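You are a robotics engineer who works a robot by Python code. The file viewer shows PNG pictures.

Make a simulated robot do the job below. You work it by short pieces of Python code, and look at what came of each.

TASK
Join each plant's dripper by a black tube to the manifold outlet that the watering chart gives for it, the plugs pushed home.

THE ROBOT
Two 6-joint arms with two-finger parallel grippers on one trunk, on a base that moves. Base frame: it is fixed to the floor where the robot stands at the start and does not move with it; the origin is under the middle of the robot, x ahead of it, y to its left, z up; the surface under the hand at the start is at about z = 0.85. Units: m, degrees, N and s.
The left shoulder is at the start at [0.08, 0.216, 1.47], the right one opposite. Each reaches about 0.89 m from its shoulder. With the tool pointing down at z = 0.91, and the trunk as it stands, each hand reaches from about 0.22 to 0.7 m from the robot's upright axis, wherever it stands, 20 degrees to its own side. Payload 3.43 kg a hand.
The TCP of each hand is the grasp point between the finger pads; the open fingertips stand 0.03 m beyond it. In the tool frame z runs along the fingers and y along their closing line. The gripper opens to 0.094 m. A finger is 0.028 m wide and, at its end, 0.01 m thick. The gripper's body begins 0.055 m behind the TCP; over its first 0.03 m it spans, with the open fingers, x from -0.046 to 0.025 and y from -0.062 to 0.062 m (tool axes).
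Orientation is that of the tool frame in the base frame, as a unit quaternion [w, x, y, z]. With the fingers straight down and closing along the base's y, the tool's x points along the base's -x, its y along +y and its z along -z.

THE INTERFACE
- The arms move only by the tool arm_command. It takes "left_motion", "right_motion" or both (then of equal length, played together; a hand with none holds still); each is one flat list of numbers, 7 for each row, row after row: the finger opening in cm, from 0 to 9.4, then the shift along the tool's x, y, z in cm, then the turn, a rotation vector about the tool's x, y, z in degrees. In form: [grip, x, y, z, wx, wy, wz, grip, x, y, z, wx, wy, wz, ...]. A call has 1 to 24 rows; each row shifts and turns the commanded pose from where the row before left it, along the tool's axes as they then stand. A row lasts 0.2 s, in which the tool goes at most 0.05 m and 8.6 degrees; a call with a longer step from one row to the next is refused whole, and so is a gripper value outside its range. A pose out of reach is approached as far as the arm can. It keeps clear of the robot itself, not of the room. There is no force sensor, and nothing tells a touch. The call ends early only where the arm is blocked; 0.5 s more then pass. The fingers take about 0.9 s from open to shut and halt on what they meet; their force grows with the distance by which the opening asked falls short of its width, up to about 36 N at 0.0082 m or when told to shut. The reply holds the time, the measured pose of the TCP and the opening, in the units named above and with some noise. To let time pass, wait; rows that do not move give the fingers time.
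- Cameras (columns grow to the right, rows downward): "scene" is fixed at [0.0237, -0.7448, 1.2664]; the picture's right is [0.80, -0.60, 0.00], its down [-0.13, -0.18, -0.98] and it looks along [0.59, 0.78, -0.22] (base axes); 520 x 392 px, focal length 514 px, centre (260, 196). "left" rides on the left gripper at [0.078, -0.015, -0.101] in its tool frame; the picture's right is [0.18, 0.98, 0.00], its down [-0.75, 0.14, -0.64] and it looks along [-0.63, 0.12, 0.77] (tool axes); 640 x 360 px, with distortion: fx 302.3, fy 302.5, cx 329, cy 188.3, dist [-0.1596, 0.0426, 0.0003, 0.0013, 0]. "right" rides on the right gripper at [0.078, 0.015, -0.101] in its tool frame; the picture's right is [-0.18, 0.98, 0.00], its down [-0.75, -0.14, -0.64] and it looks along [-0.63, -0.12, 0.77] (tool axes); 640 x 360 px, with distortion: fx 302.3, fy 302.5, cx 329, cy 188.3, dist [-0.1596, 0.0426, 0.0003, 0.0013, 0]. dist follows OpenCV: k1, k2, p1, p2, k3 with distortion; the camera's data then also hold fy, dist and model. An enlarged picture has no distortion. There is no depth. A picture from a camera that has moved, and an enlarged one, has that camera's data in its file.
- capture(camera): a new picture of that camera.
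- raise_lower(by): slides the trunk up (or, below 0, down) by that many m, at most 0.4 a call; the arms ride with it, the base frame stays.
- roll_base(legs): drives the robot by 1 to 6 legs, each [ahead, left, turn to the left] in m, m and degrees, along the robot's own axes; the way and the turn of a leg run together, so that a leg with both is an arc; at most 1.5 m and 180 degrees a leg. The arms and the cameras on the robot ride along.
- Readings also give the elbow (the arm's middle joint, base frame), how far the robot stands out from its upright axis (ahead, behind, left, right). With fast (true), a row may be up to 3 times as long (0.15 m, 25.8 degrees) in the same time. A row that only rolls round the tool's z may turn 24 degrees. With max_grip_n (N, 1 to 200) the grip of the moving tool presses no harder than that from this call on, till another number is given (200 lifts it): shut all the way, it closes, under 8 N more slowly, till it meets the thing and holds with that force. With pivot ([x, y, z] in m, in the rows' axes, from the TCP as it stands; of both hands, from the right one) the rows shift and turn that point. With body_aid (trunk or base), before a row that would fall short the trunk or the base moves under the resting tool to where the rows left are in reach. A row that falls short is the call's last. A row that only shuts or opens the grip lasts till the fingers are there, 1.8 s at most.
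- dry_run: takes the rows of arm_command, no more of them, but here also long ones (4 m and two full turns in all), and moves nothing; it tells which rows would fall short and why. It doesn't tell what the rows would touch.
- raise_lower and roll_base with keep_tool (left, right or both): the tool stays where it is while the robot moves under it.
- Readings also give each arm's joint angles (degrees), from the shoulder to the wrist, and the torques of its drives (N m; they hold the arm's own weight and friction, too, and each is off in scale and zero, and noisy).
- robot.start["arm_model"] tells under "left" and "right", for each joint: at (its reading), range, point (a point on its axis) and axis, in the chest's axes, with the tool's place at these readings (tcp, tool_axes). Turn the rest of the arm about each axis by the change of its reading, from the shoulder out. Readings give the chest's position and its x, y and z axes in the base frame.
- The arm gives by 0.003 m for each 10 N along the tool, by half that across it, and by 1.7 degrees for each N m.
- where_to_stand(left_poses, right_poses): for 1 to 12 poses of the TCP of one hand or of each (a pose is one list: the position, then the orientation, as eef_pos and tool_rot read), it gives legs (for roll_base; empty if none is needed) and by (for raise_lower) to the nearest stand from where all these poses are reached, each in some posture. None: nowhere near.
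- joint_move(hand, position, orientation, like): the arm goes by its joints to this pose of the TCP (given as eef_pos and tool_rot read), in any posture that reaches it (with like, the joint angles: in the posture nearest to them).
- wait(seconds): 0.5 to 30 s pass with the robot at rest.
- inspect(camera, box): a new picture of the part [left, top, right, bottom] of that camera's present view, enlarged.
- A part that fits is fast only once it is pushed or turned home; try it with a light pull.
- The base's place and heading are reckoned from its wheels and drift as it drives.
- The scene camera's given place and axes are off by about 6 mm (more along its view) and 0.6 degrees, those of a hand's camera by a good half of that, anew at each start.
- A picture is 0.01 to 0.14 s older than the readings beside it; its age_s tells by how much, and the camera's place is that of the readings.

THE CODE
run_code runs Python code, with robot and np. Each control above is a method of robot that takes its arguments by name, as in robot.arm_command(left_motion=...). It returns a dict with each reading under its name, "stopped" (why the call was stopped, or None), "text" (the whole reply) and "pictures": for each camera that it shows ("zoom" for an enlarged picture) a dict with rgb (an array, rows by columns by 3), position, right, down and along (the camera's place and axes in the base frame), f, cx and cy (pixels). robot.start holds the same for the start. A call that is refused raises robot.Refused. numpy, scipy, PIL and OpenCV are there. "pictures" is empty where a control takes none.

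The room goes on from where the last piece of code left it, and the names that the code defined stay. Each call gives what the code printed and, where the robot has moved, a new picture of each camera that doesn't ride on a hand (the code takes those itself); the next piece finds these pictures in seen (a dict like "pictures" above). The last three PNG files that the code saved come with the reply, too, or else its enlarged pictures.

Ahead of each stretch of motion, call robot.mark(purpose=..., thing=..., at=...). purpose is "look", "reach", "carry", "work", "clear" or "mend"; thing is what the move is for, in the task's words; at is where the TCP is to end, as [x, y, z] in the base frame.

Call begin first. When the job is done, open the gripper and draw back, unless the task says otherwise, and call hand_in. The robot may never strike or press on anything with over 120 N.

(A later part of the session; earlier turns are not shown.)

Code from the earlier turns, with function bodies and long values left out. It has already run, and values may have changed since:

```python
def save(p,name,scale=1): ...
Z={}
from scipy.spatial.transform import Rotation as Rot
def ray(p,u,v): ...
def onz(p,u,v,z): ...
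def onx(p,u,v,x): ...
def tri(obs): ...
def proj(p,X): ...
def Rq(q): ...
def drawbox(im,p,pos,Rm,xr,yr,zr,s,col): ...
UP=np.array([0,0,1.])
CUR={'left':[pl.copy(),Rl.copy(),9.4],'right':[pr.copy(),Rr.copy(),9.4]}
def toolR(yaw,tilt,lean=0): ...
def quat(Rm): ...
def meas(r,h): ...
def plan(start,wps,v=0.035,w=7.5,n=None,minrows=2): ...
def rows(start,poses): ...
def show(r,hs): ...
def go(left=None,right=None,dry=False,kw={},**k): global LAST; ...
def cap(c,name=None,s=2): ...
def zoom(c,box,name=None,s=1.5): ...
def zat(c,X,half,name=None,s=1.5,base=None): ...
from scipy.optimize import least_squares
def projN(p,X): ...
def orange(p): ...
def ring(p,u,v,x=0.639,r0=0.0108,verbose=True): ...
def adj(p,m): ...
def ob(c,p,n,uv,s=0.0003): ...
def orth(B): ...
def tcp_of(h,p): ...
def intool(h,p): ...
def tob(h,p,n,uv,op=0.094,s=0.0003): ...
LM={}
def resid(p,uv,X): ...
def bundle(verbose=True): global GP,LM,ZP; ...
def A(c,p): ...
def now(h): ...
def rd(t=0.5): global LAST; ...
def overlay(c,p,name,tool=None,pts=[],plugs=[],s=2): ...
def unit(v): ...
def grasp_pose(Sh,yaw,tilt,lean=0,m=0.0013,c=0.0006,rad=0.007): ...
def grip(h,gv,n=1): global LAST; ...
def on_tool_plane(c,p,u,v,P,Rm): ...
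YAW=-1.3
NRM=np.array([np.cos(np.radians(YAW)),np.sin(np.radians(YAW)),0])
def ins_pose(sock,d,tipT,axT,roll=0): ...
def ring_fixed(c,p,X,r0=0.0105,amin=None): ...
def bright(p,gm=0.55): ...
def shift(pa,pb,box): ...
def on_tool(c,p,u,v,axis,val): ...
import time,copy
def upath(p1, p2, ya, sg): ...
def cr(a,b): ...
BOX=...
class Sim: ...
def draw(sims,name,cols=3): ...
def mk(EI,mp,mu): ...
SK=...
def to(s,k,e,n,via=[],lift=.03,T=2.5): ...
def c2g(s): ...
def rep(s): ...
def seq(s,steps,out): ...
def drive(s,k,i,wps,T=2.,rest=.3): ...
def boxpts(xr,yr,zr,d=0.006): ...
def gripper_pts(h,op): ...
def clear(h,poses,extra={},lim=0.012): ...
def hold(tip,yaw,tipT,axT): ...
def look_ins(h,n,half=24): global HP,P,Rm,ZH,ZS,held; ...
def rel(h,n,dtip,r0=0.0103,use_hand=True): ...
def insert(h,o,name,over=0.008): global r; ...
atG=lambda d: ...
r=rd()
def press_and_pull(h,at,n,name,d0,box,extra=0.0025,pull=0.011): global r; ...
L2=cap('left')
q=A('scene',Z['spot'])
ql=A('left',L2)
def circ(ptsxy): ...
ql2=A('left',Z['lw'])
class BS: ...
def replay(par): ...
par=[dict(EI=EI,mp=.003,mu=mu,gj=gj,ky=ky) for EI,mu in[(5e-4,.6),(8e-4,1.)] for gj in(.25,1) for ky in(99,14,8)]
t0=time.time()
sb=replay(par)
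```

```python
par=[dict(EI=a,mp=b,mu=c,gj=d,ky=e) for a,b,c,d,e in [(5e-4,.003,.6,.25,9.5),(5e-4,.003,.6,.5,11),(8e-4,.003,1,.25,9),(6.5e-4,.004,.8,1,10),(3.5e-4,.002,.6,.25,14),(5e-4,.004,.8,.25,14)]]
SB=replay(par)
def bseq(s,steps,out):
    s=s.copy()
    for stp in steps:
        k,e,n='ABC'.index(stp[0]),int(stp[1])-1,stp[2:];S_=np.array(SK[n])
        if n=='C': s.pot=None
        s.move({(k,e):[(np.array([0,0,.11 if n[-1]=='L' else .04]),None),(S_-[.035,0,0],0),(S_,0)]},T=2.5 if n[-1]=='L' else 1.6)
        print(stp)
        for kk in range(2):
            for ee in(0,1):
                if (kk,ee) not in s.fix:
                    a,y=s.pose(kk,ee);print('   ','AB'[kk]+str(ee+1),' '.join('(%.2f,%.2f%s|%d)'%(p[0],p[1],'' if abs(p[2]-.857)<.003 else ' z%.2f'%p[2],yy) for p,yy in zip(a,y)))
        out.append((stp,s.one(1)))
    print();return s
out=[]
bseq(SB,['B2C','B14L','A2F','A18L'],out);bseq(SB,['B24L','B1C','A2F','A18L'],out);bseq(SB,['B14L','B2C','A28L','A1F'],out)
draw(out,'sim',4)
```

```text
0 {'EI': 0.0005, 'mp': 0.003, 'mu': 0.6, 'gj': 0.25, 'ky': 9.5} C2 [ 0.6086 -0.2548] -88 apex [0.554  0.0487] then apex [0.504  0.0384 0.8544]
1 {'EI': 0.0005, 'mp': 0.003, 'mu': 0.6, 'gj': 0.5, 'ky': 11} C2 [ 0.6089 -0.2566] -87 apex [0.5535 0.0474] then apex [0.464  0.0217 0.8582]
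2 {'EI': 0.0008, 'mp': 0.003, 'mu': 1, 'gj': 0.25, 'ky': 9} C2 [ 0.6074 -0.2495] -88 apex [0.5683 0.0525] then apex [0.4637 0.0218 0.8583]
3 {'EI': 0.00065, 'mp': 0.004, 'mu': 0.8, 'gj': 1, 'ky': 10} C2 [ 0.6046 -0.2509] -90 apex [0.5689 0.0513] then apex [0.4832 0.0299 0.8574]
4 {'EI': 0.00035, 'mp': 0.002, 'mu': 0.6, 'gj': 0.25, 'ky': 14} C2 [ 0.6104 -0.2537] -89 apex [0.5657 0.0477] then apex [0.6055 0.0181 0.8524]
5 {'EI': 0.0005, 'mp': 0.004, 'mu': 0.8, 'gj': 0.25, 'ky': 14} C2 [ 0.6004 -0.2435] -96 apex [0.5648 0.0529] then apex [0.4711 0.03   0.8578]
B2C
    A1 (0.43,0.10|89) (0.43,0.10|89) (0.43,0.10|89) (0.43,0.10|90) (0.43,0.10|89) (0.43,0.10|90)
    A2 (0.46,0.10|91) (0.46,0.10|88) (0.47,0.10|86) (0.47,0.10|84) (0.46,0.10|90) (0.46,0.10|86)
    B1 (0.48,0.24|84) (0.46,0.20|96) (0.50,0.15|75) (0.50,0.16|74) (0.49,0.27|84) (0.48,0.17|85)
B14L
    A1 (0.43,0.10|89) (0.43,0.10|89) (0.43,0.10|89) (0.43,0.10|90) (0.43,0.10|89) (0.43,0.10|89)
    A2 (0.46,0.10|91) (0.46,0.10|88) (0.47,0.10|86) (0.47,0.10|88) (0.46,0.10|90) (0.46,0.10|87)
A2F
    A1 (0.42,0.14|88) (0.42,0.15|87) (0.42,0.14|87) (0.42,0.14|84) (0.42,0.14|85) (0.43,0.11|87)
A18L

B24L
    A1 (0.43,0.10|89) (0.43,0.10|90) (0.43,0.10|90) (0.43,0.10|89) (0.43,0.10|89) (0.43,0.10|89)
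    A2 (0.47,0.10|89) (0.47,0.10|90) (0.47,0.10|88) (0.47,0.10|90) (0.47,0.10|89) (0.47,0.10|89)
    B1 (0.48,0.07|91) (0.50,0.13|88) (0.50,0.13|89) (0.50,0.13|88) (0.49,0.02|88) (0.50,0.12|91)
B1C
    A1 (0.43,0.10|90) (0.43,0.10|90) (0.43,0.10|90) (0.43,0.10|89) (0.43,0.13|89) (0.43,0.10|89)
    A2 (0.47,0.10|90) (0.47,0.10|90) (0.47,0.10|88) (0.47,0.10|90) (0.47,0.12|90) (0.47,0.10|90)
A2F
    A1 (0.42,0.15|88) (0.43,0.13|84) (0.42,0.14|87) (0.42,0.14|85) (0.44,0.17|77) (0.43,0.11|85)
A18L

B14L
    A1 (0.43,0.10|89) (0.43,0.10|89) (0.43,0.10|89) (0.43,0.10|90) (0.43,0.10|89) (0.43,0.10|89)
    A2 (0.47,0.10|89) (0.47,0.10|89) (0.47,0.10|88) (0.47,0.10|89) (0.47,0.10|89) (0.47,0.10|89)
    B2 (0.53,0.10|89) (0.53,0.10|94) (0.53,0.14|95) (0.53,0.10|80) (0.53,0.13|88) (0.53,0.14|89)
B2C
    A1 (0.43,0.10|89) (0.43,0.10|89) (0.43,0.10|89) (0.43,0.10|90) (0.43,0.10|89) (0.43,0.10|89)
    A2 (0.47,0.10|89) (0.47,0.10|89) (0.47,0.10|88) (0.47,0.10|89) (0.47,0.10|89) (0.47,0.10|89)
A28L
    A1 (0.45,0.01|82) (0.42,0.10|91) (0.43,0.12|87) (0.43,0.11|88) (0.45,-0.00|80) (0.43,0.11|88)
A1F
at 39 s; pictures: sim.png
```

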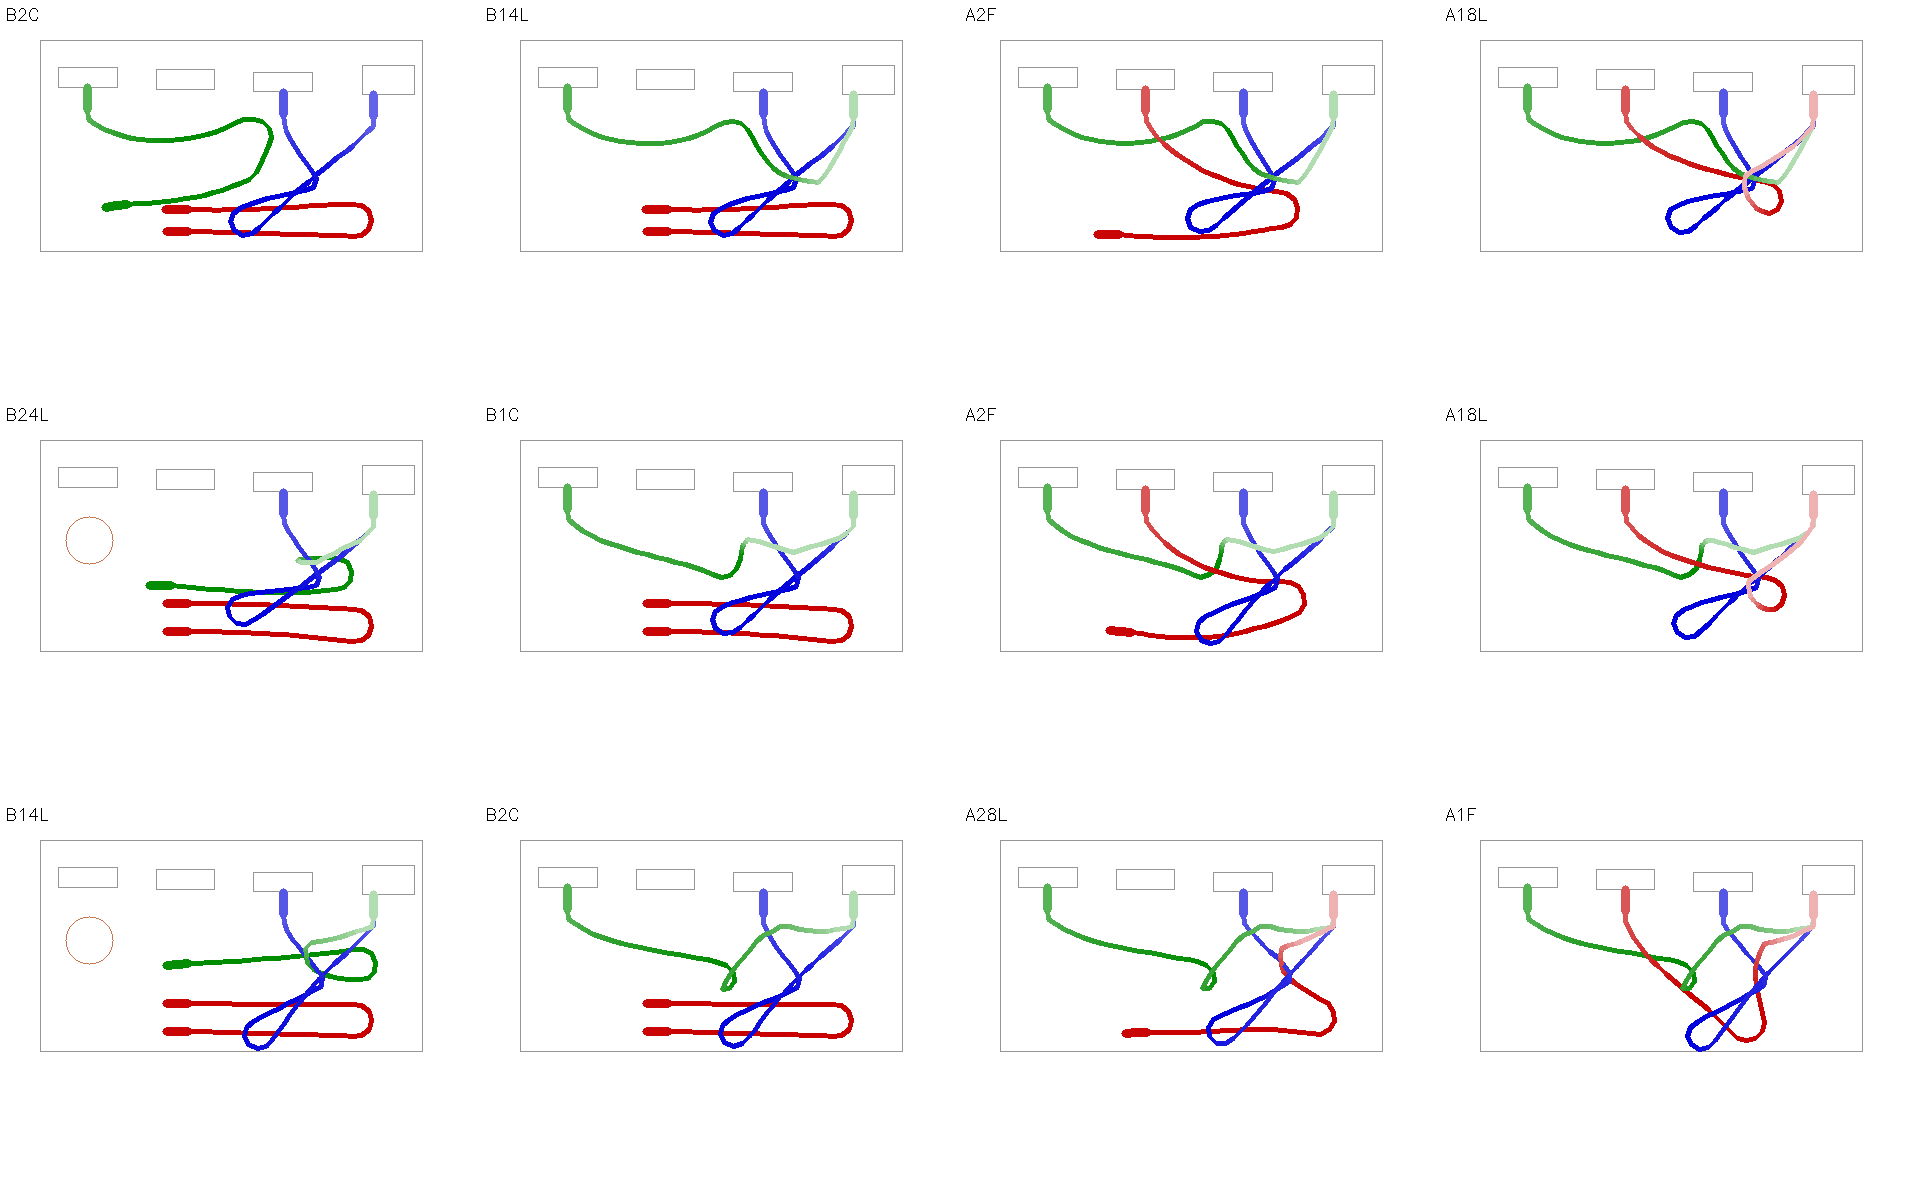

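```python
def endforce(s):
    f=350*(s.x[:,:,1:]-s.x[:,:,:-1]-s.Q[...,0]*s.l[...,None]);return np.linalg.norm(f[:,:,[2,-3]],axis=-1).max(-1).round(2).T
out=[]
for steps in (['B2C','B14L'],['B24L','B1C']):
    s=bseq(SB,steps[:1],[]);out+=[(steps[0],s.one(i)) for i in range(6)];s=bseq(s,steps[1:],[]);out+=[(steps[1],s.one(i)) for i in range(6)];print(endforce(s)[1:], s.x[:,1,:,2].max(1))
draw(out,'sim',6)
POT=np.array([0.5656,0.2244])
Rp=toolR(0,50);gp_=np.array([POT[0]+0.004,POT[1],0.881])-Rp[:,2]*0.03;print(gp_)
_=go(left=[(gp_-Rp[:,2]*0.06,Rp,9.4),(gp_,Rp,9.4),(gp_+[-0.13,0.16,0.03],Rp,0)],dry=True)
tT,aT=np.array([-0.029,0,0.036]),np.array([-np.cos(np.radians(18)),0,np.sin(np.radians(18))])
for roll in(0,15):
    pc,Rc=ins_pose(LM['C'],0.023,tT,aT,roll);print(pc,pc-Rc[:,2]*.205)
    print(robot.where_to_stand(right_poses=[list(pc)+quat(Rc)])['text'])
    print(robot.dry_run(right_motion=rows(CUR['right'],[(pc,Rc,0)]))['text'])
```

```text
B2C
    A1 (0.43,0.10|89) (0.43,0.10|89) (0.43,0.10|89) (0.43,0.10|90) (0.43,0.10|89) (0.43,0.10|90)
    A2 (0.46,0.10|91) (0.46,0.10|88) (0.47,0.10|86) (0.47,0.10|84) (0.46,0.10|90) (0.46,0.10|86)
    B1 (0.48,0.24|84) (0.46,0.20|96) (0.50,0.15|75) (0.50,0.16|74) (0.49,0.27|84) (0.48,0.17|85)

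B14L
    A1 (0.43,0.10|89) (0.43,0.10|89) (0.43,0.10|89) (0.43,0.10|90) (0.43,0.10|89) (0.43,0.10|89)
    A2 (0.46,0.10|91) (0.46,0.10|88) (0.47,0.10|86) (0.47,0.10|88) (0.46,0.10|90) (0.46,0.10|87)

[[0.04 0.05 0.09 0.06 0.04 0.07]
 [0.07 0.09 0.1  0.08 0.04 0.1 ]] [0.938  0.938  0.938  0.9578 0.938  0.938 ]
B24L
    A1 (0.43,0.10|89) (0.43,0.10|90) (0.43,0.10|90) (0.43,0.10|89) (0.43,0.10|89) (0.43,0.10|89)
    A2 (0.47,0.10|89) (0.47,0.10|90) (0.47,0.10|88) (0.47,0.10|90) (0.47,0.10|89) (0.47,0.10|89)
    B1 (0.48,0.07|91) (0.50,0.13|88) (0.50,0.13|89) (0.50,0.13|88) (0.49,0.02|88) (0.50,0.12|91)

B1C
    A1 (0.43,0.10|90) (0.43,0.10|90) (0.43,0.10|90) (0.43,0.10|89) (0.43,0.13|89) (0.43,0.10|89)
    A2 (0.47,0.10|90) (0.47,0.10|90) (0.47,0.10|88) (0.47,0.10|90) (0.47,0.12|90) (0.47,0.10|90)

[[0.05 0.08 0.08 0.15 0.06 0.09]
 [0.08 0.07 0.07 0.08 0.04 0.1 ]] [0.938  0.9618 0.938  0.9617 0.938  0.938 ]
[0.5466 0.2244 0.9003]
21 rows: left hand would fall short: row 20, 21 (row 20: the arm would meet the robot's body; short by 0.006 m and 0.0 degrees; the last pose is in reach with the trunk moved by -0.2 m; with body_aid the robot looks for a place from which the rows are in reach)
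[0.6321 0.2252 0.9139] [0.5687 0.2266 1.1089]
legs: [[0.075, 0.0, 0.0], [0.0, 0.0, 30.0]]
by: -0.2
right hand would fall short: row 1 (row 1: the arm is stretched; short by 0.12 m and 3.0 degrees; the last pose is in reach with the trunk moved by -0.2 m; with body_aid the robot looks for a place from which the rows are in reach)
[0.6319 0.2187 0.913 ] [0.5675 0.1697 1.1014]
legs: [[0.075, 0.0, 0.0], [0.0, 0.0, 15.0]]
by: -0.2
right hand would fall short: row 1 (row 1: the arm is stretched; short by 0.081 m and 5.0 degrees; the last pose is in reach with the trunk moved by -0.1 m; with body_aid the robot looks for a place from which the rows are in reach)
at 39 s; pictures: scene
```

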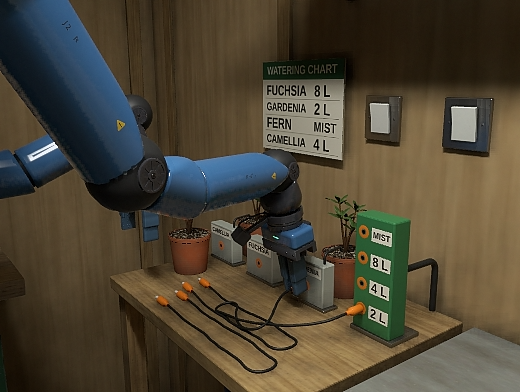

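View /workdir/runs/start0/sim.png

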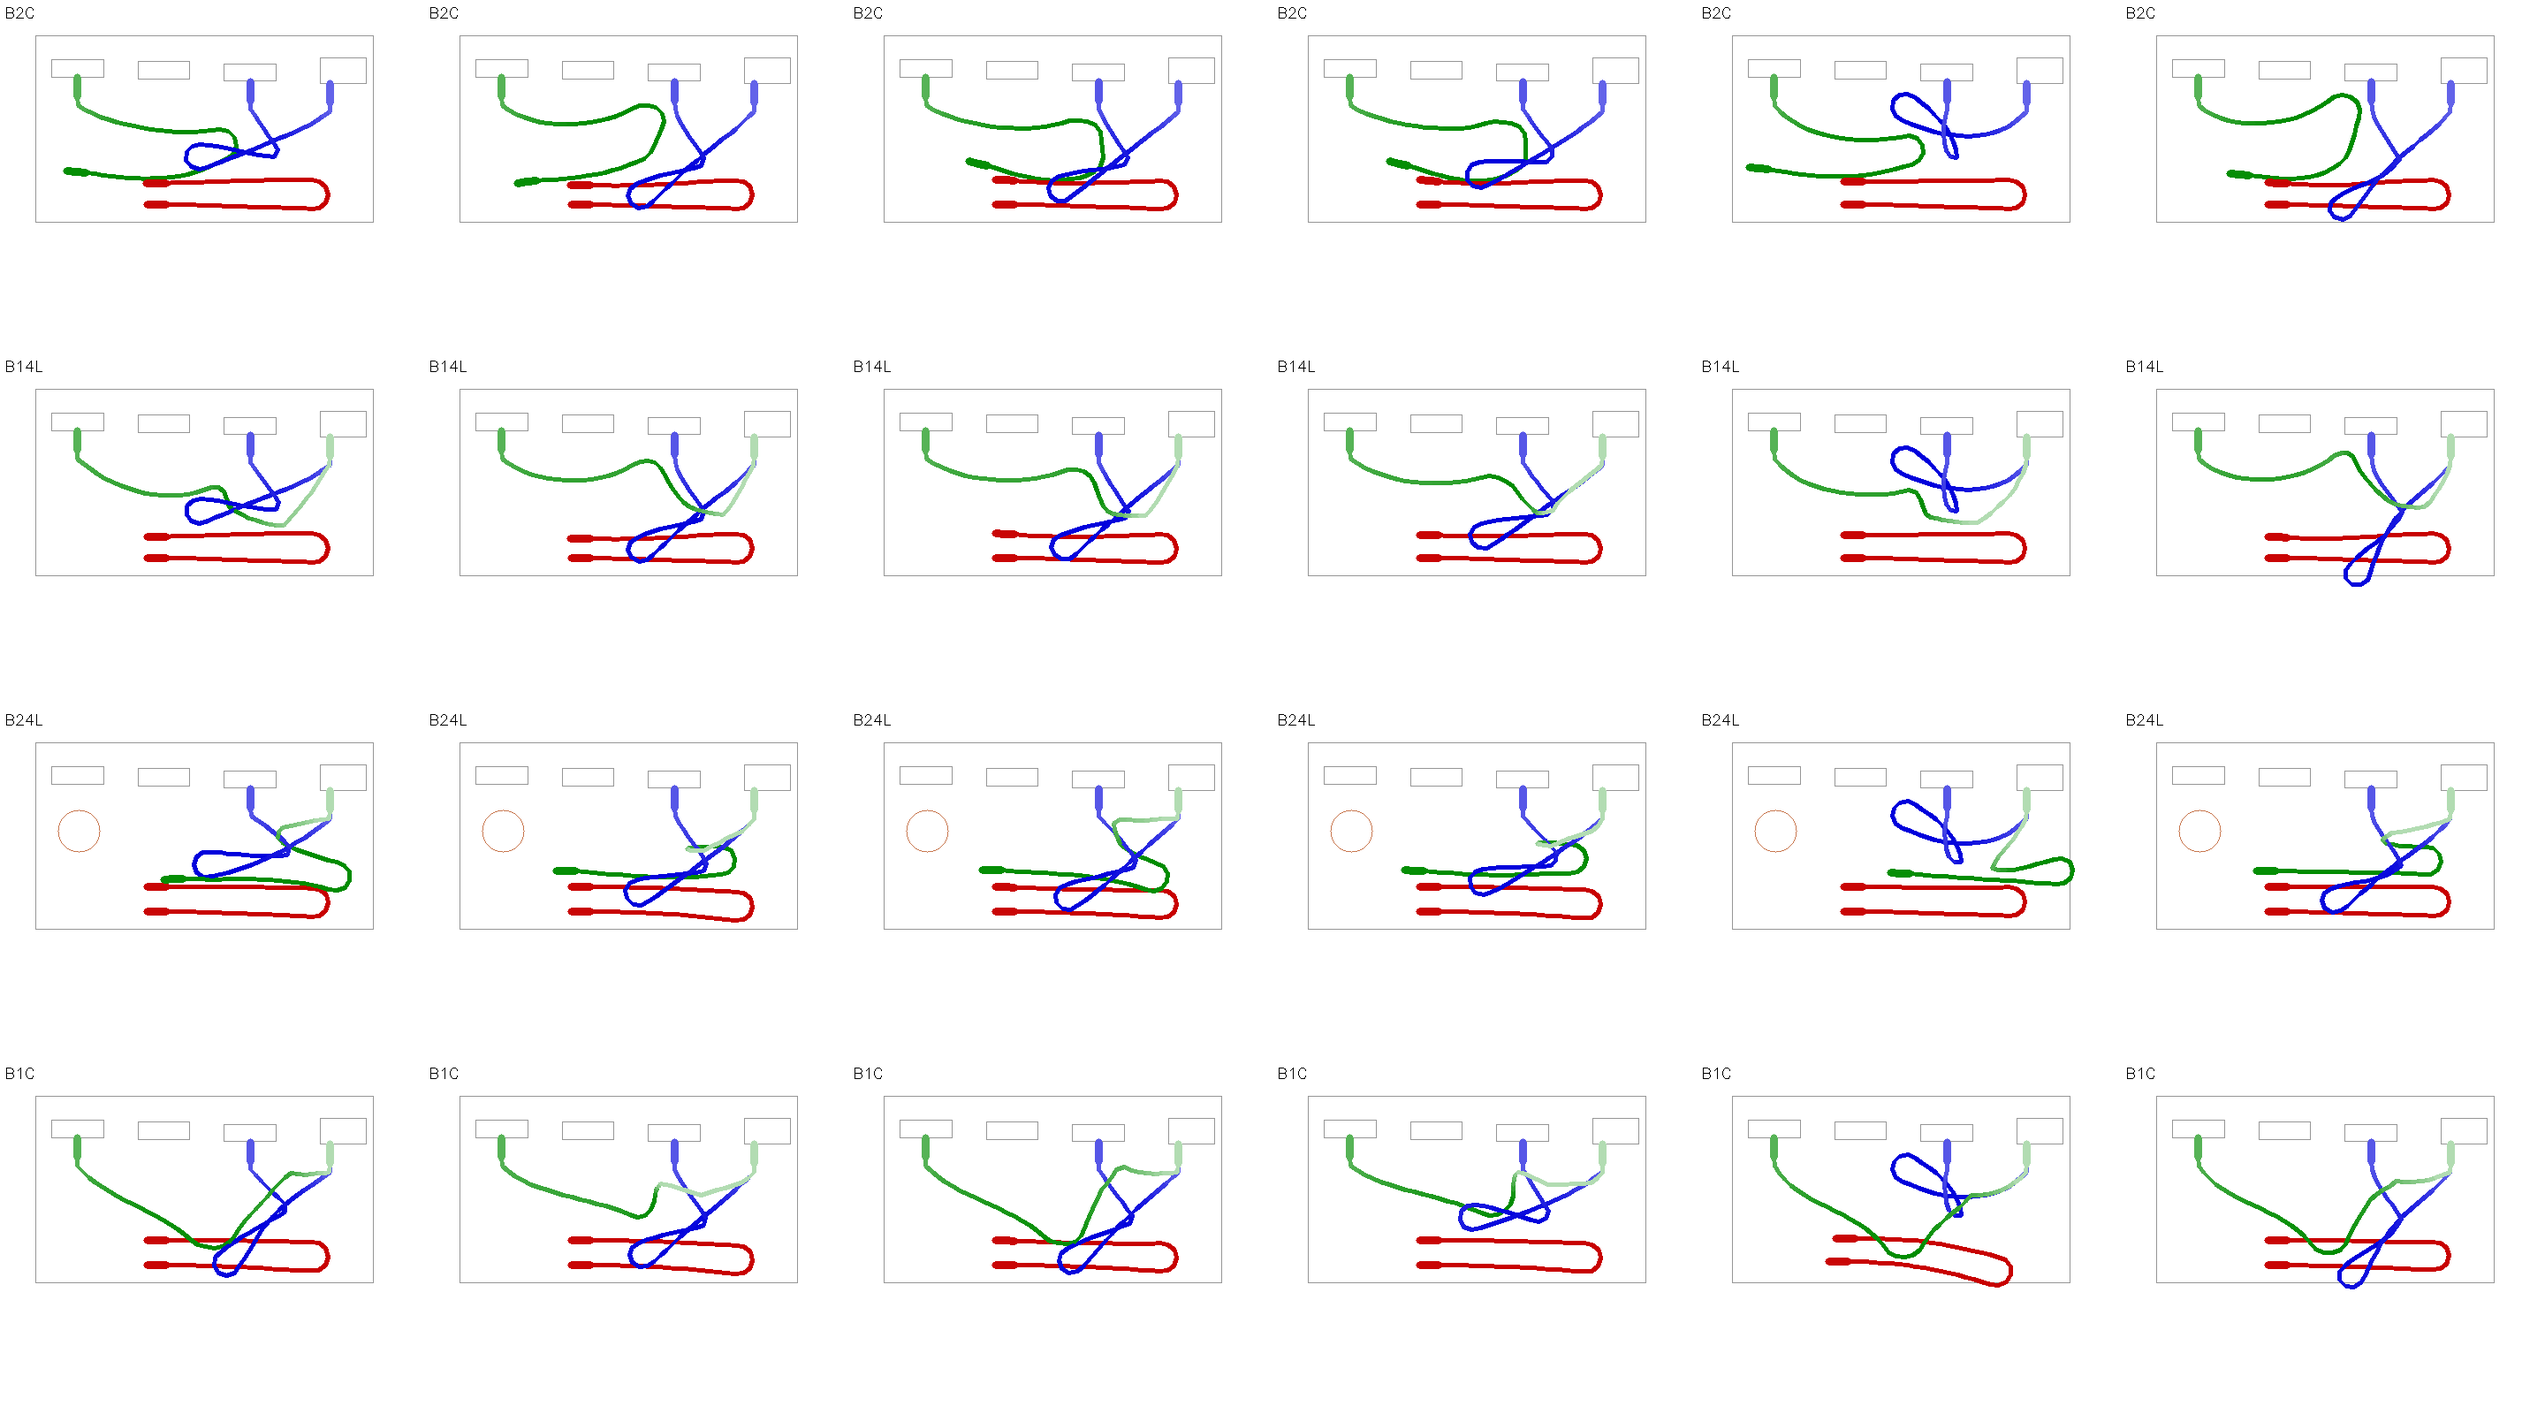

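```python
AM=robot.start['arm_model'];JI=[0,1,3,4,5,6]
def fk(h,q,zc):
    m=AM[h];Rm=np.eye(3);t=np.zeros(3);pts=[]
    for j,a in zip(JI,q):
        p=np.array(m['point'][j]);pts.append(Rm@p+t);Rj=Rot.from_rotvec(np.array(m['axis'][j])*np.radians(a-m['at'][j])).as_matrix()
        t=Rm@(p-Rj@p)+t;Rm=Rm@Rj
    o=np.array([0,0,zc]);return Rm@np.array(m['tcp'])+t+o,Rm@np.array(m['tool_axes']).T,np.array(pts)+o
def ik(h,p,Rm,zc,q0):
    rg=np.array(AM[h]['range'])[JI]
    def f(q):
        a,b,_=fk(h,q,zc);return np.r_[(a-p)*1000,np.degrees(Rot.from_matrix(orth(b)@Rm.T).as_rotvec())*3]
    s=least_squares(f,np.clip(q0,rg[:,0]+.1,rg[:,1]-.1),bounds=(rg[:,0],rg[:,1]));return s.x,np.linalg.norm(s.fun),fk(h,s.x,zc)[2]
def ins(n,th,roll=0,d=0.023):
    Rm=toolR(YAW,th,roll);g_,R_=grasp_pose([0,0,0],0,th);return LM[n]+NRM*(d-.0145)+Rm@(R_.T@g_),Rm
poses={'B2':grasp_pose([.537,.132,.8566],87,20),'C':ins('C',20),'C roll12':ins('C',20,12),'B1 far':grasp_pose([.49,.28,.8566],85,23),'4L':ins('4L',23),'A2':grasp_pose([.468,.104,.8566],90,15),'F':ins('F',15),'A1':grasp_pose([.42,.13,.8566],90,20),'8L':ins('8L',20),'G up':(np.array([.57,-.05,.96]),toolR(20,15))}
lp={'pre':(gp_-Rp[:,2]*.07,Rp),'pot':(gp_,Rp),'aside':(np.array([.45,.40,.925]),toolR(25,50)),'aside2':(np.array([.50,.41,.925]),toolR(20,50))}
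for zc in(1.47,1.32,1.27):
    print(zc)
    for n,(p,Rm) in poses.items():
        yaw=np.degrees(np.arctan2(-Rm[1,0],-Rm[0,0]));q_,e_,pts=ik('right',p,Rm,zc,[-25,25,70,0,-80,25-yaw]);print('  R',n,q_.round(0),round(e_,1),'elbow',pts[2].round(2))
    for n,(p,Rm) in lp.items():
        q_,e_,pts=ik('left',p,Rm,zc,[0,0,100,0,-50,0]);print('  L',n,q_.round(0),round(e_,1),'elbow',pts[2].round(2))
```

```text
1.47
  R B2 [-29.  30.  48.  18. -68. -63.] 0.0 elbow [ 0.27 -0.11  1.18]
  R C [-42.  53.  12. -17. -42.  52.] 50.6 elbow [ 0.31 -0.01  1.28]
  R C roll12 [-39.  52.  12.  -6. -36.  46.] 33.8 elbow [ 0.32 -0.02  1.28]
  R B1 far [-44.  49.  12.  21. -45. -53.] 2.8 elbow [ 0.29 -0.01  1.26]
  R 4L [ -0.  17.  83.  -1. -77.   2.] 0.0 elbow [ 0.22 -0.21  1.13]
  R A2 [-32.  17.  69.  13. -79. -59.] 0.0 elbow [ 0.2  -0.14  1.14]
  R F [-30.  46.  26.  -9. -60.  35.] 0.0 elbow [ 0.33 -0.07  1.24]
  R A1 [-36.  11.  77.  16. -77. -56.] 0.0 elbow [ 0.17 -0.15  1.12]
  R 8L [ -0.  20.  88.  -1. -87.   2.] 0.0 elbow [ 0.24 -0.21  1.14]
  R G up [-19.  18.  83.   0. -86.  -1.] 0.0 elbow [ 0.22 -0.17  1.14]
  L pre [  2. -16. 106.   2. -41.  -3.] 0.0 elbow [0.02 0.21 1.11]
  L pot [  2.  -6.  89.   2. -33.  -3.] 0.0 elbow [0.08 0.22 1.11]
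  L aside [ 27. -15. 102.   3. -37.  -4.] 0.0 elbow [0.03 0.19 1.11]
  L aside2 [ 27.  -7.  95.   9. -38. -12.] 0.0 elbow [0.07 0.21 1.11]
1.32
  R B2 [-29.  28.  79.  17. -96. -54.] 0.0 elbow [ 0.26 -0.12  1.02]
  R C [-43.  66.  12. -15. -64.  49.] 3.1 elbow [0.34 0.02 1.21]
  R C roll12 [-40.  51.  42.  -5. -71.  44.] 0.0 elbow [ 0.31 -0.02  1.12]
  R B1 far [-44.  36.  65.  15. -83. -40.] 0.0 elbow [ 0.25 -0.05  1.05]
  R 4L [  -0.   23.  101.   -1. -102.    1.] 0.0 elbow [ 0.26 -0.21  1.  ]
  R A2 [ -32.   19.   94.   13. -105.  -54.] 0.0 elbow [ 0.21 -0.13  0.99]
  R F [-30.  40.  65.  -8. -92.  31.] 0.0 elbow [ 0.3  -0.08  1.07]
  R A1 [ -36.   13.  101.   16. -102.  -48.] 0.0 elbow [ 0.18 -0.14  0.98]
  R 8L [  -0.   29.  102.   -1. -111.    1.] 0.0 elbow [ 0.29 -0.21  1.02]
  R G up [ -19.   24.  101.    0. -110.   -1.] 0.0 elbow [ 0.25 -0.16  1.01]
  L pre [  2. -12. 131.   2. -68.  -2.] 0.0 elbow [0.04 0.21 0.96]
  L pot [  2.  -6. 116.   1. -60.  -2.] 0.0 elbow [0.08 0.22 0.96]
  L aside [ 27. -13. 128.   2. -64.  -2.] 0.0 elbow [0.04 0.19 0.96]
  L aside2 [ 27.  -5. 120.   6. -65.  -7.] 0.0 elbow [0.08 0.22 0.96]
1.27
  R B2 [ -29.   30.   84.   17. -103.  -52.] 0.0 elbow [ 0.27 -0.11  0.98]
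  R C [-43.  61.  32. -14. -78.  45.] 0.0 elbow [0.33 0.01 1.13]
  R C roll12 [-40.  51.  51.  -4. -79.  43.] 0.0 elbow [ 0.32 -0.02  1.07]
  R B1 far [-44.  37.  72.  15. -91. -38.] 0.0 elbow [ 0.26 -0.04  1.  ]
  R 4L [  -0.   28.  105.   -1. -109.    1.] 0.0 elbow [ 0.28 -0.21  0.97]
  R A2 [ -32.   22.  100.   14. -113.  -52.] 0.0 elbow [ 0.22 -0.13  0.95]
  R F [ -30.   42.   71.   -8. -100.   29.] 0.0 elbow [ 0.31 -0.08  1.02]
  R A1 [ -36.   16.  107.   17. -110.  -46.] 0.0 elbow [ 0.19 -0.13  0.93]
  R 8L [  -0.   32.  105.   -1. -115.    1.] 9.6 elbow [ 0.3  -0.21  0.98]
  R G up [ -19.   27.  105.    0. -115.   -1.] 8.4 elbow [ 0.27 -0.15  0.97]
  L pre [  2.  -8. 137.   2. -79.  -2.] 0.0 elbow [0.07 0.22 0.91]
  L pot [  2.  -3. 123.   1. -70.  -1.] 0.0 elbow [0.1  0.22 0.91]
  L aside [ 27. -10. 135.   2. -75.  -2.] 0.0 elbow [0.06 0.2  0.91]
  L aside2 [ 27.  -2. 127.   6. -75.  -6.] 0.0 elbow [0.1  0.23 0.91]
at 39 s; pictures: none, as the robot has not moved
```

```python
c0=list(CUR['right'])
neutral=[c0[0]+NRM*0.003,c0[1],2.5]
gB,RB=grasp_pose([.5370,.1322,.8566],87.3,20,m=0.003)
WR=[(neutral[0]+[-0.018,0,0.026],c0[1],2.5),(np.array([0.555,0.0,0.948]),toolR(45,16),2.5),(gB+[0,-0.008,0.035],RB,2.5)]
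Rp=toolR(0,52);gp_=np.array([POT[0]+0.004,POT[1],0.881])-Rp[:,2]*0.03
WL=[(gp_-Rp[:,2]*0.065,Rp,9.4)]
potbox={'pot':[.518,.177,.85,.613,.272,.934],'plant':[.515,.174,.975,.615,.274,1.06],'plugG':[.58,-.083,.882,.64,-.069,.896]}
clear('right',plan(neutral,WR+[(gB,RB,2.5)]),potbox);clear('left',plan(CUR['left'],WL),potbox)
_=go(left=WL,right=WR,dry=True)
```

```text
clearances {('fingers', 'plugG'): (6.4, 0), ('fingers', 'table'): (-0.2, 14)} of 15
clearances {('fingers', 'pot'): (-0.6, 7)} of 8
14 rows: every row is in reach
at 39 s; pictures: scene
```

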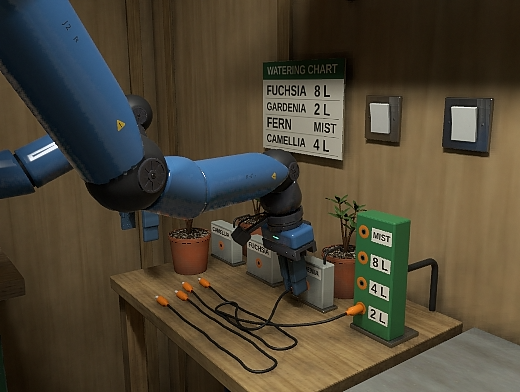

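```python
robot.mark(purpose='clear',thing='plug in the Gardenia dripper',at=[float(x) for x in WR[0][0]])
r=go(right=[tuple(neutral)],n=1);r=grip('right',2.5)
robot.mark(purpose='reach',thing='plug of the second tube (right hand) and the pot before the Camellia dripper (left hand)',at=[float(x) for x in gB])
r=go(left=WL,right=WR)
LAST=r=robot.raise_lower(by=-0.15,keep_tool='both');show(r,['left','right']);print(r['text'])
R10,P,Rm=now('right');L10,PL,RL=now('left');save(R10,'r10.png',2);save(L10,'l10.png',2)
Z['sw']=zoom('scene',[130,170,410,392],'sw',2.2)
```

```text
right t 40.0 pos [ 0.6126 -0.075   0.9153] err mm [1.6255 0.3904 0.4327] rot err [ 0.12 -0.24  0.16] open 0.0255 j [-16.1, 25.9, 0.0, 62.9, -3.5, -77.3, 17.7] tq [0.0, 16.62, 0.27, 6.77, -0.03, 0.23, 0.0]
right t 40.3 pos [ 0.6125 -0.075   0.9153] err mm [1.5255 0.3904 0.4327] rot err [ 0.12 -0.24  0.16] open 0.0255 j [-16.1, 25.9, 0.0, 62.9, -3.5, -77.3, 17.7] tq [0.1, 16.8, -0.12, 7.05, -0.03, 0.19, -0.05]
left t 43.5 pos [0.4949 0.2253 0.9394] err mm [ 0.161   0.9    -0.0878] rot err [ 0.1   0.3  -0.21] open 0.094 j [2.1, -15.8, 0.0, 104.4, 2.8, -36.8, -3.8] tq [1.12, 4.88, 1.31, 8.58, -0.03, 1.08, -0.08]
right t 43.5 pos [0.536  0.1003 0.9173] err mm [ 0.2154  1.8724 -0.0845] rot err [ 0.2  -0.16 -0.13] open 0.0255 j [-28.4, 27.2, 0.0, 59.7, 17.5, -76.7, -61.4] tq [0.45, 16.34, 0.02, 7.67, 0.4, 0.08, -0.07]
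left t 46.2 pos [0.4945 0.226  0.9399] err mm [-0.239   1.6     0.4122] rot err [-0.16 -0.21 -0.2 ] open 0.094 j [2.4, -13.5, 0.0, 129.6, 2.3, -63.9, -2.4] tq [0.99, 4.68, 1.33, 8.1, -0.1, 1.12, -0.08]
right t 46.2 pos [0.5367 0.0987 0.9167] err mm [ 0.9154  0.2724 -0.6845] rot err [ 0.2  -0.16 -0.13] open 0.0255 j [-28.3, 28.9, 0.0, 84.2, 17.4, -101.6, -53.6] tq [-0.02, 17.26, 0.22, 6.57, 0.35, 0.23, -0.02]
time: 46.2
left_eef_pos: [0.4945, 0.226, 0.9399]
left_tool_rot: [0.44, 0.001, 0.898, -0.002]
left_opening: 0.094
left_joint angles: [2.4, -13.5, 0.0, 129.6, 2.3, -63.9, -2.4]
left_joint torques: [0.99, 4.68, 1.33, 8.1, -0.1, 1.12, -0.08]
left_elbow: [0.0287, 0.2143, 0.9594]
right_eef_pos: [0.5367, 0.0987, 0.9167]
right_tool_rot: [0.128, -0.679, 0.713, 0.12]
right_opening: 0.0255
right_joint angles: [-28.3, 28.9, 0.0, 84.2, 17.4, -101.6, -53.6]
right_joint torques: [-0.02, 17.26, 0.22, 6.57, 0.35, 0.23, -0.02]
right_elbow: [0.2606, -0.1167, 1.0215]
trunk travel left (down, up): [-0.651, 0.189]
robot x, y, heading: [0.0017, -0.0002, -0.0]
stands out: [0.587, 0.332, 0.305, 0.31]
chest position: [0.0014, 0.0001, 1.3205]
chest axes: [[1.0, 0.0, -0.0003], [0.0, 1.0, -0.0001], [0.0003, 0.0001, 1.0]]
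right now [0.5359 0.0997 0.9171] err [ 0.1   1.26 -0.25] [ 0.09 -0.23 -0.18]
left now [0.4951 0.2256 0.9404] err [0.34 1.2  0.94] [-0.2  -0.17 -0.04]
at 46 s; pictures: scene, r10.png, l10.png, sw.png
```

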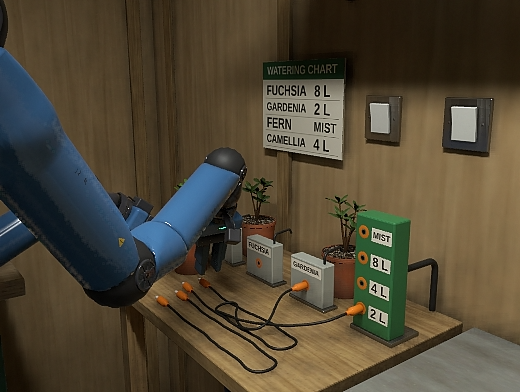

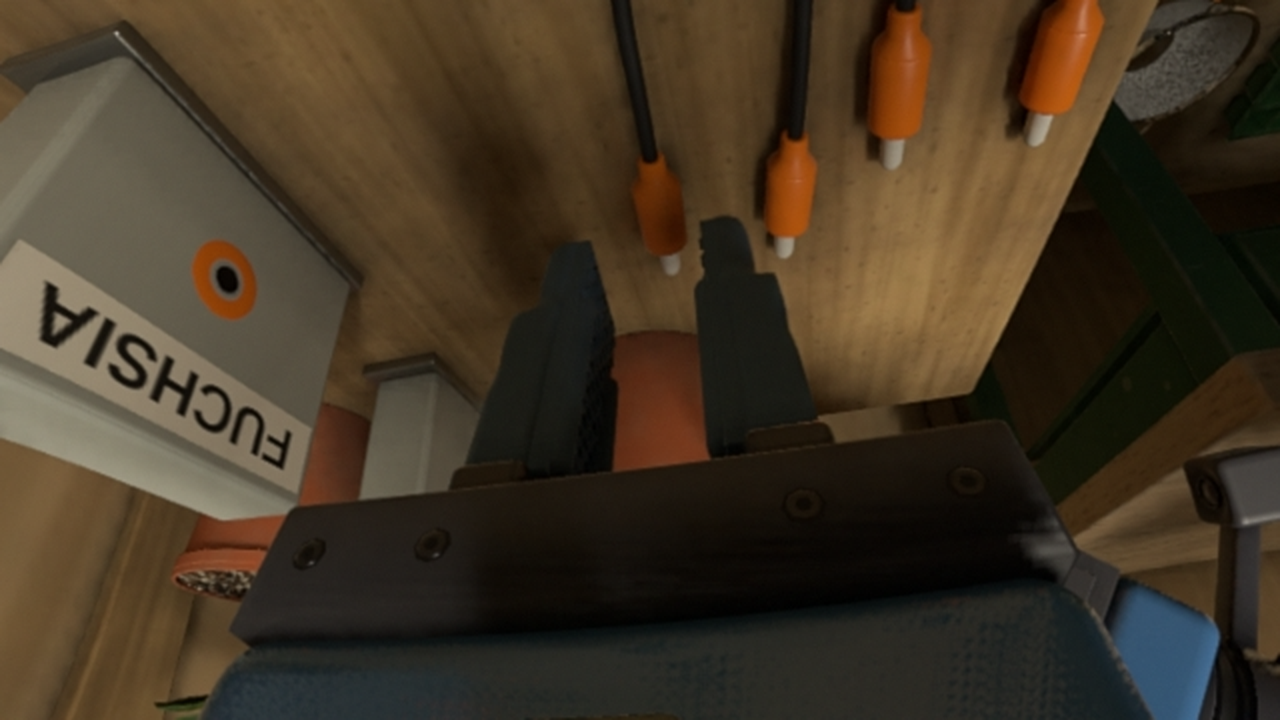

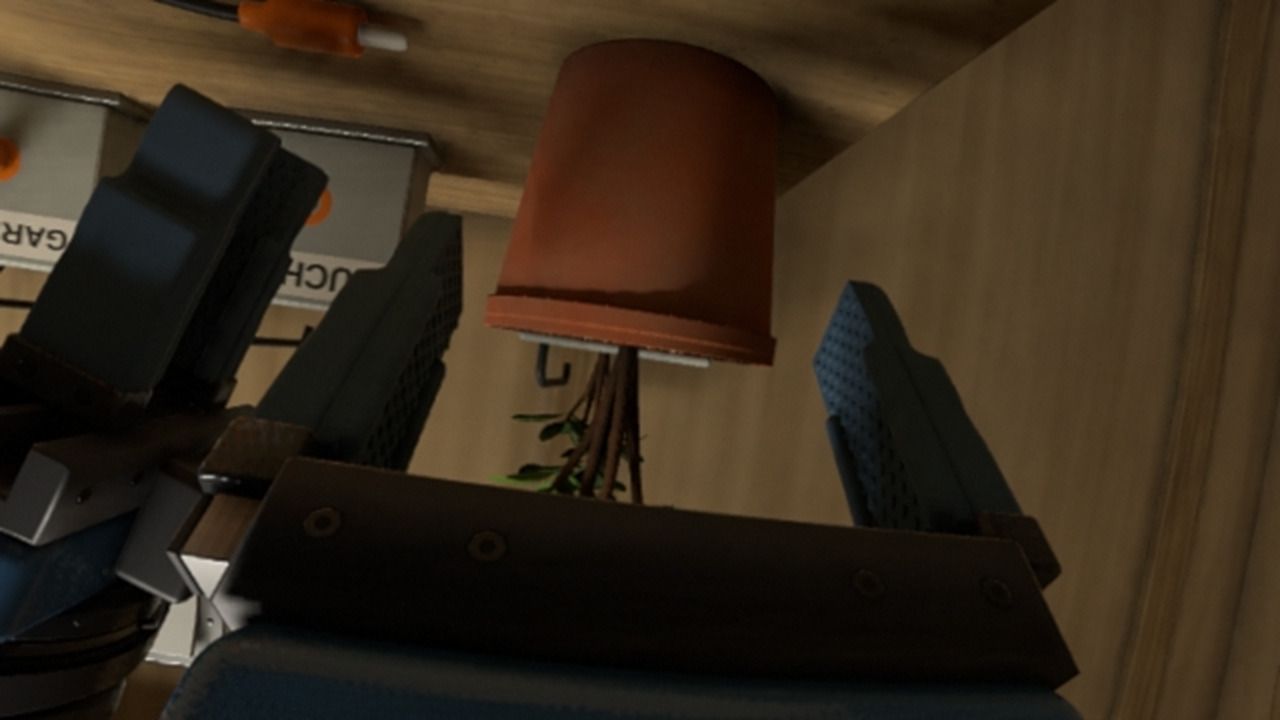

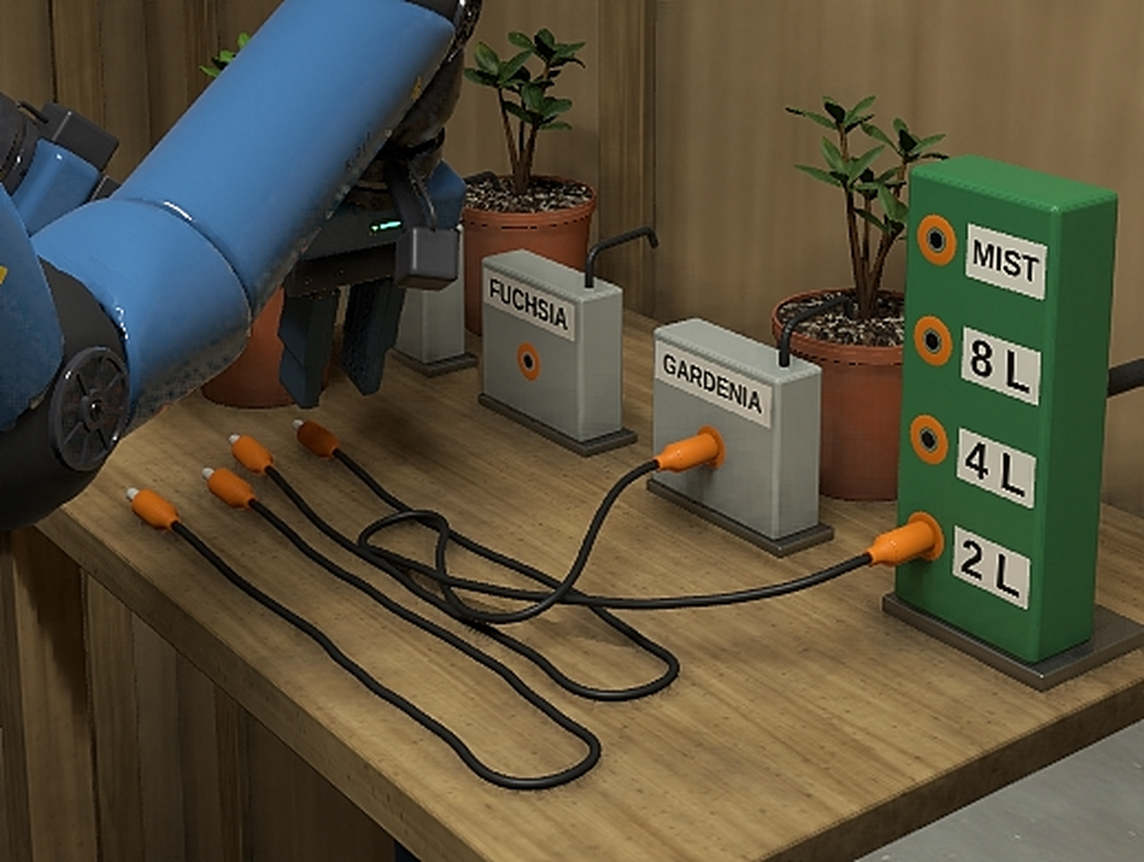

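```python
Z['r10f']=zat('right',LM['F'],55,base=R10);cf,uv=ring_fixed('right',Z['r10f'],LM['F'],0.0103);ob('right',Z['r10f'],'F',uv,0.0002)
Z['r10p']=zoom('right',[290,50,430,150])
pg=[(np.array([.5377,.1467,.8566]),unit([.0022,.0473,0])),(np.array([.5003,.1487,.8566]),unit([.003,.048,0]))]
overlay('right',bright(Z['r10p'],.8),'o1',(P,Rm,r['right_opening']),plugs=pg)
Z['l10p']=zoom('left',[215,5,420,200],'l10p',2)
bundle(False)
ql=A('left',L10)
def tangent(q,uvs,c):
    out=[]
    for u,v in uvs:
        o,d=ray(q,u/2,v/2);t=((c-o[:2])@d[:2])/(d[:2]@d[:2]);X=o+d*t;out.append((round(X[2],4),round(np.linalg.norm(X[:2]-c),4)))
    return out
print('right side',tangent(ql,[(558,72),(530,170),(499,285),(488,305)],POT));print('left side',tangent(ql,[(777,110),(775,200),(771,325),(775,350)],POT))
print('base',circ([onz(ql,u/2,v/2,.8496) for u,v in [(570,55),(600,42),(645,38),(700,49),(750,73),(773,95)]]))
```

```text
right ring shift mm [ 0.04  1.64 -1.15] n 180 inl 74
left [-0.9 -2.3 -1.5  0.3  5.9 -0.1] +- [0.4 0.7 0.7 2.4 2.1 1.7]
right [ 2.   0.8 -2.4  0.6 -7.7 -1.4] +- [0.4 0.7 0.6 2.2 2.3 1.4]
scene [ 0.1  1.1 -2.4  2.   6.3  9.3] +- [2.7 2.6 1.9 2.4 2.7 2. ]
grip [ 0.0137  0.0009  0.0292  0.0234  0.0401  0.022  -0.0644 -0.    ] plug z 0.8564200358550534 0.0008420258010684818 cost 15.617279141111513
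2L [ 0.6369 -0.2152  0.8939] [0.4 0.5 0.8]
4L [ 0.6369 -0.2152  0.9382] [0.4 0.5 0.8]
8L [ 0.6369 -0.2152  0.9823] [0.4 0.5 0.9]
C [0.6471 0.2255 0.8886] [1.1 1.5 0.8]
F [0.6437 0.0752 0.8886] [0.7 0.6 0.8]
G [ 0.6404 -0.0756  0.8886] [0.6 0.5 0.8]
[('right', 'C2r', array([-0.8,  0.3])), ('left', 'C1r', array([0.7, 0.6])), ('left', 'C2r', array([0.4, 1.3]))]
right side [(np.float64(0.8503), np.float64(0.0369)), (np.float64(0.8847), np.float64(0.0402)), (np.float64(0.9228), np.float64(0.044)), (np.float64(0.9296), np.float64(0.0464))]
left side [(np.float64(0.8509), np.float64(0.0375)), (np.float64(0.8817), np.float64(0.0409)), (np.float64(0.9223), np.float64(0.0453)), (np.float64(0.93), np.float64(0.0478))]
base (array([0.5666, 0.224 , 0.0368]), array([-0.0003,  0.0001,  0.0007, -0.0003, -0.0007,  0.0005]))
at 46 s; pictures: o1.png, l10p.png
```

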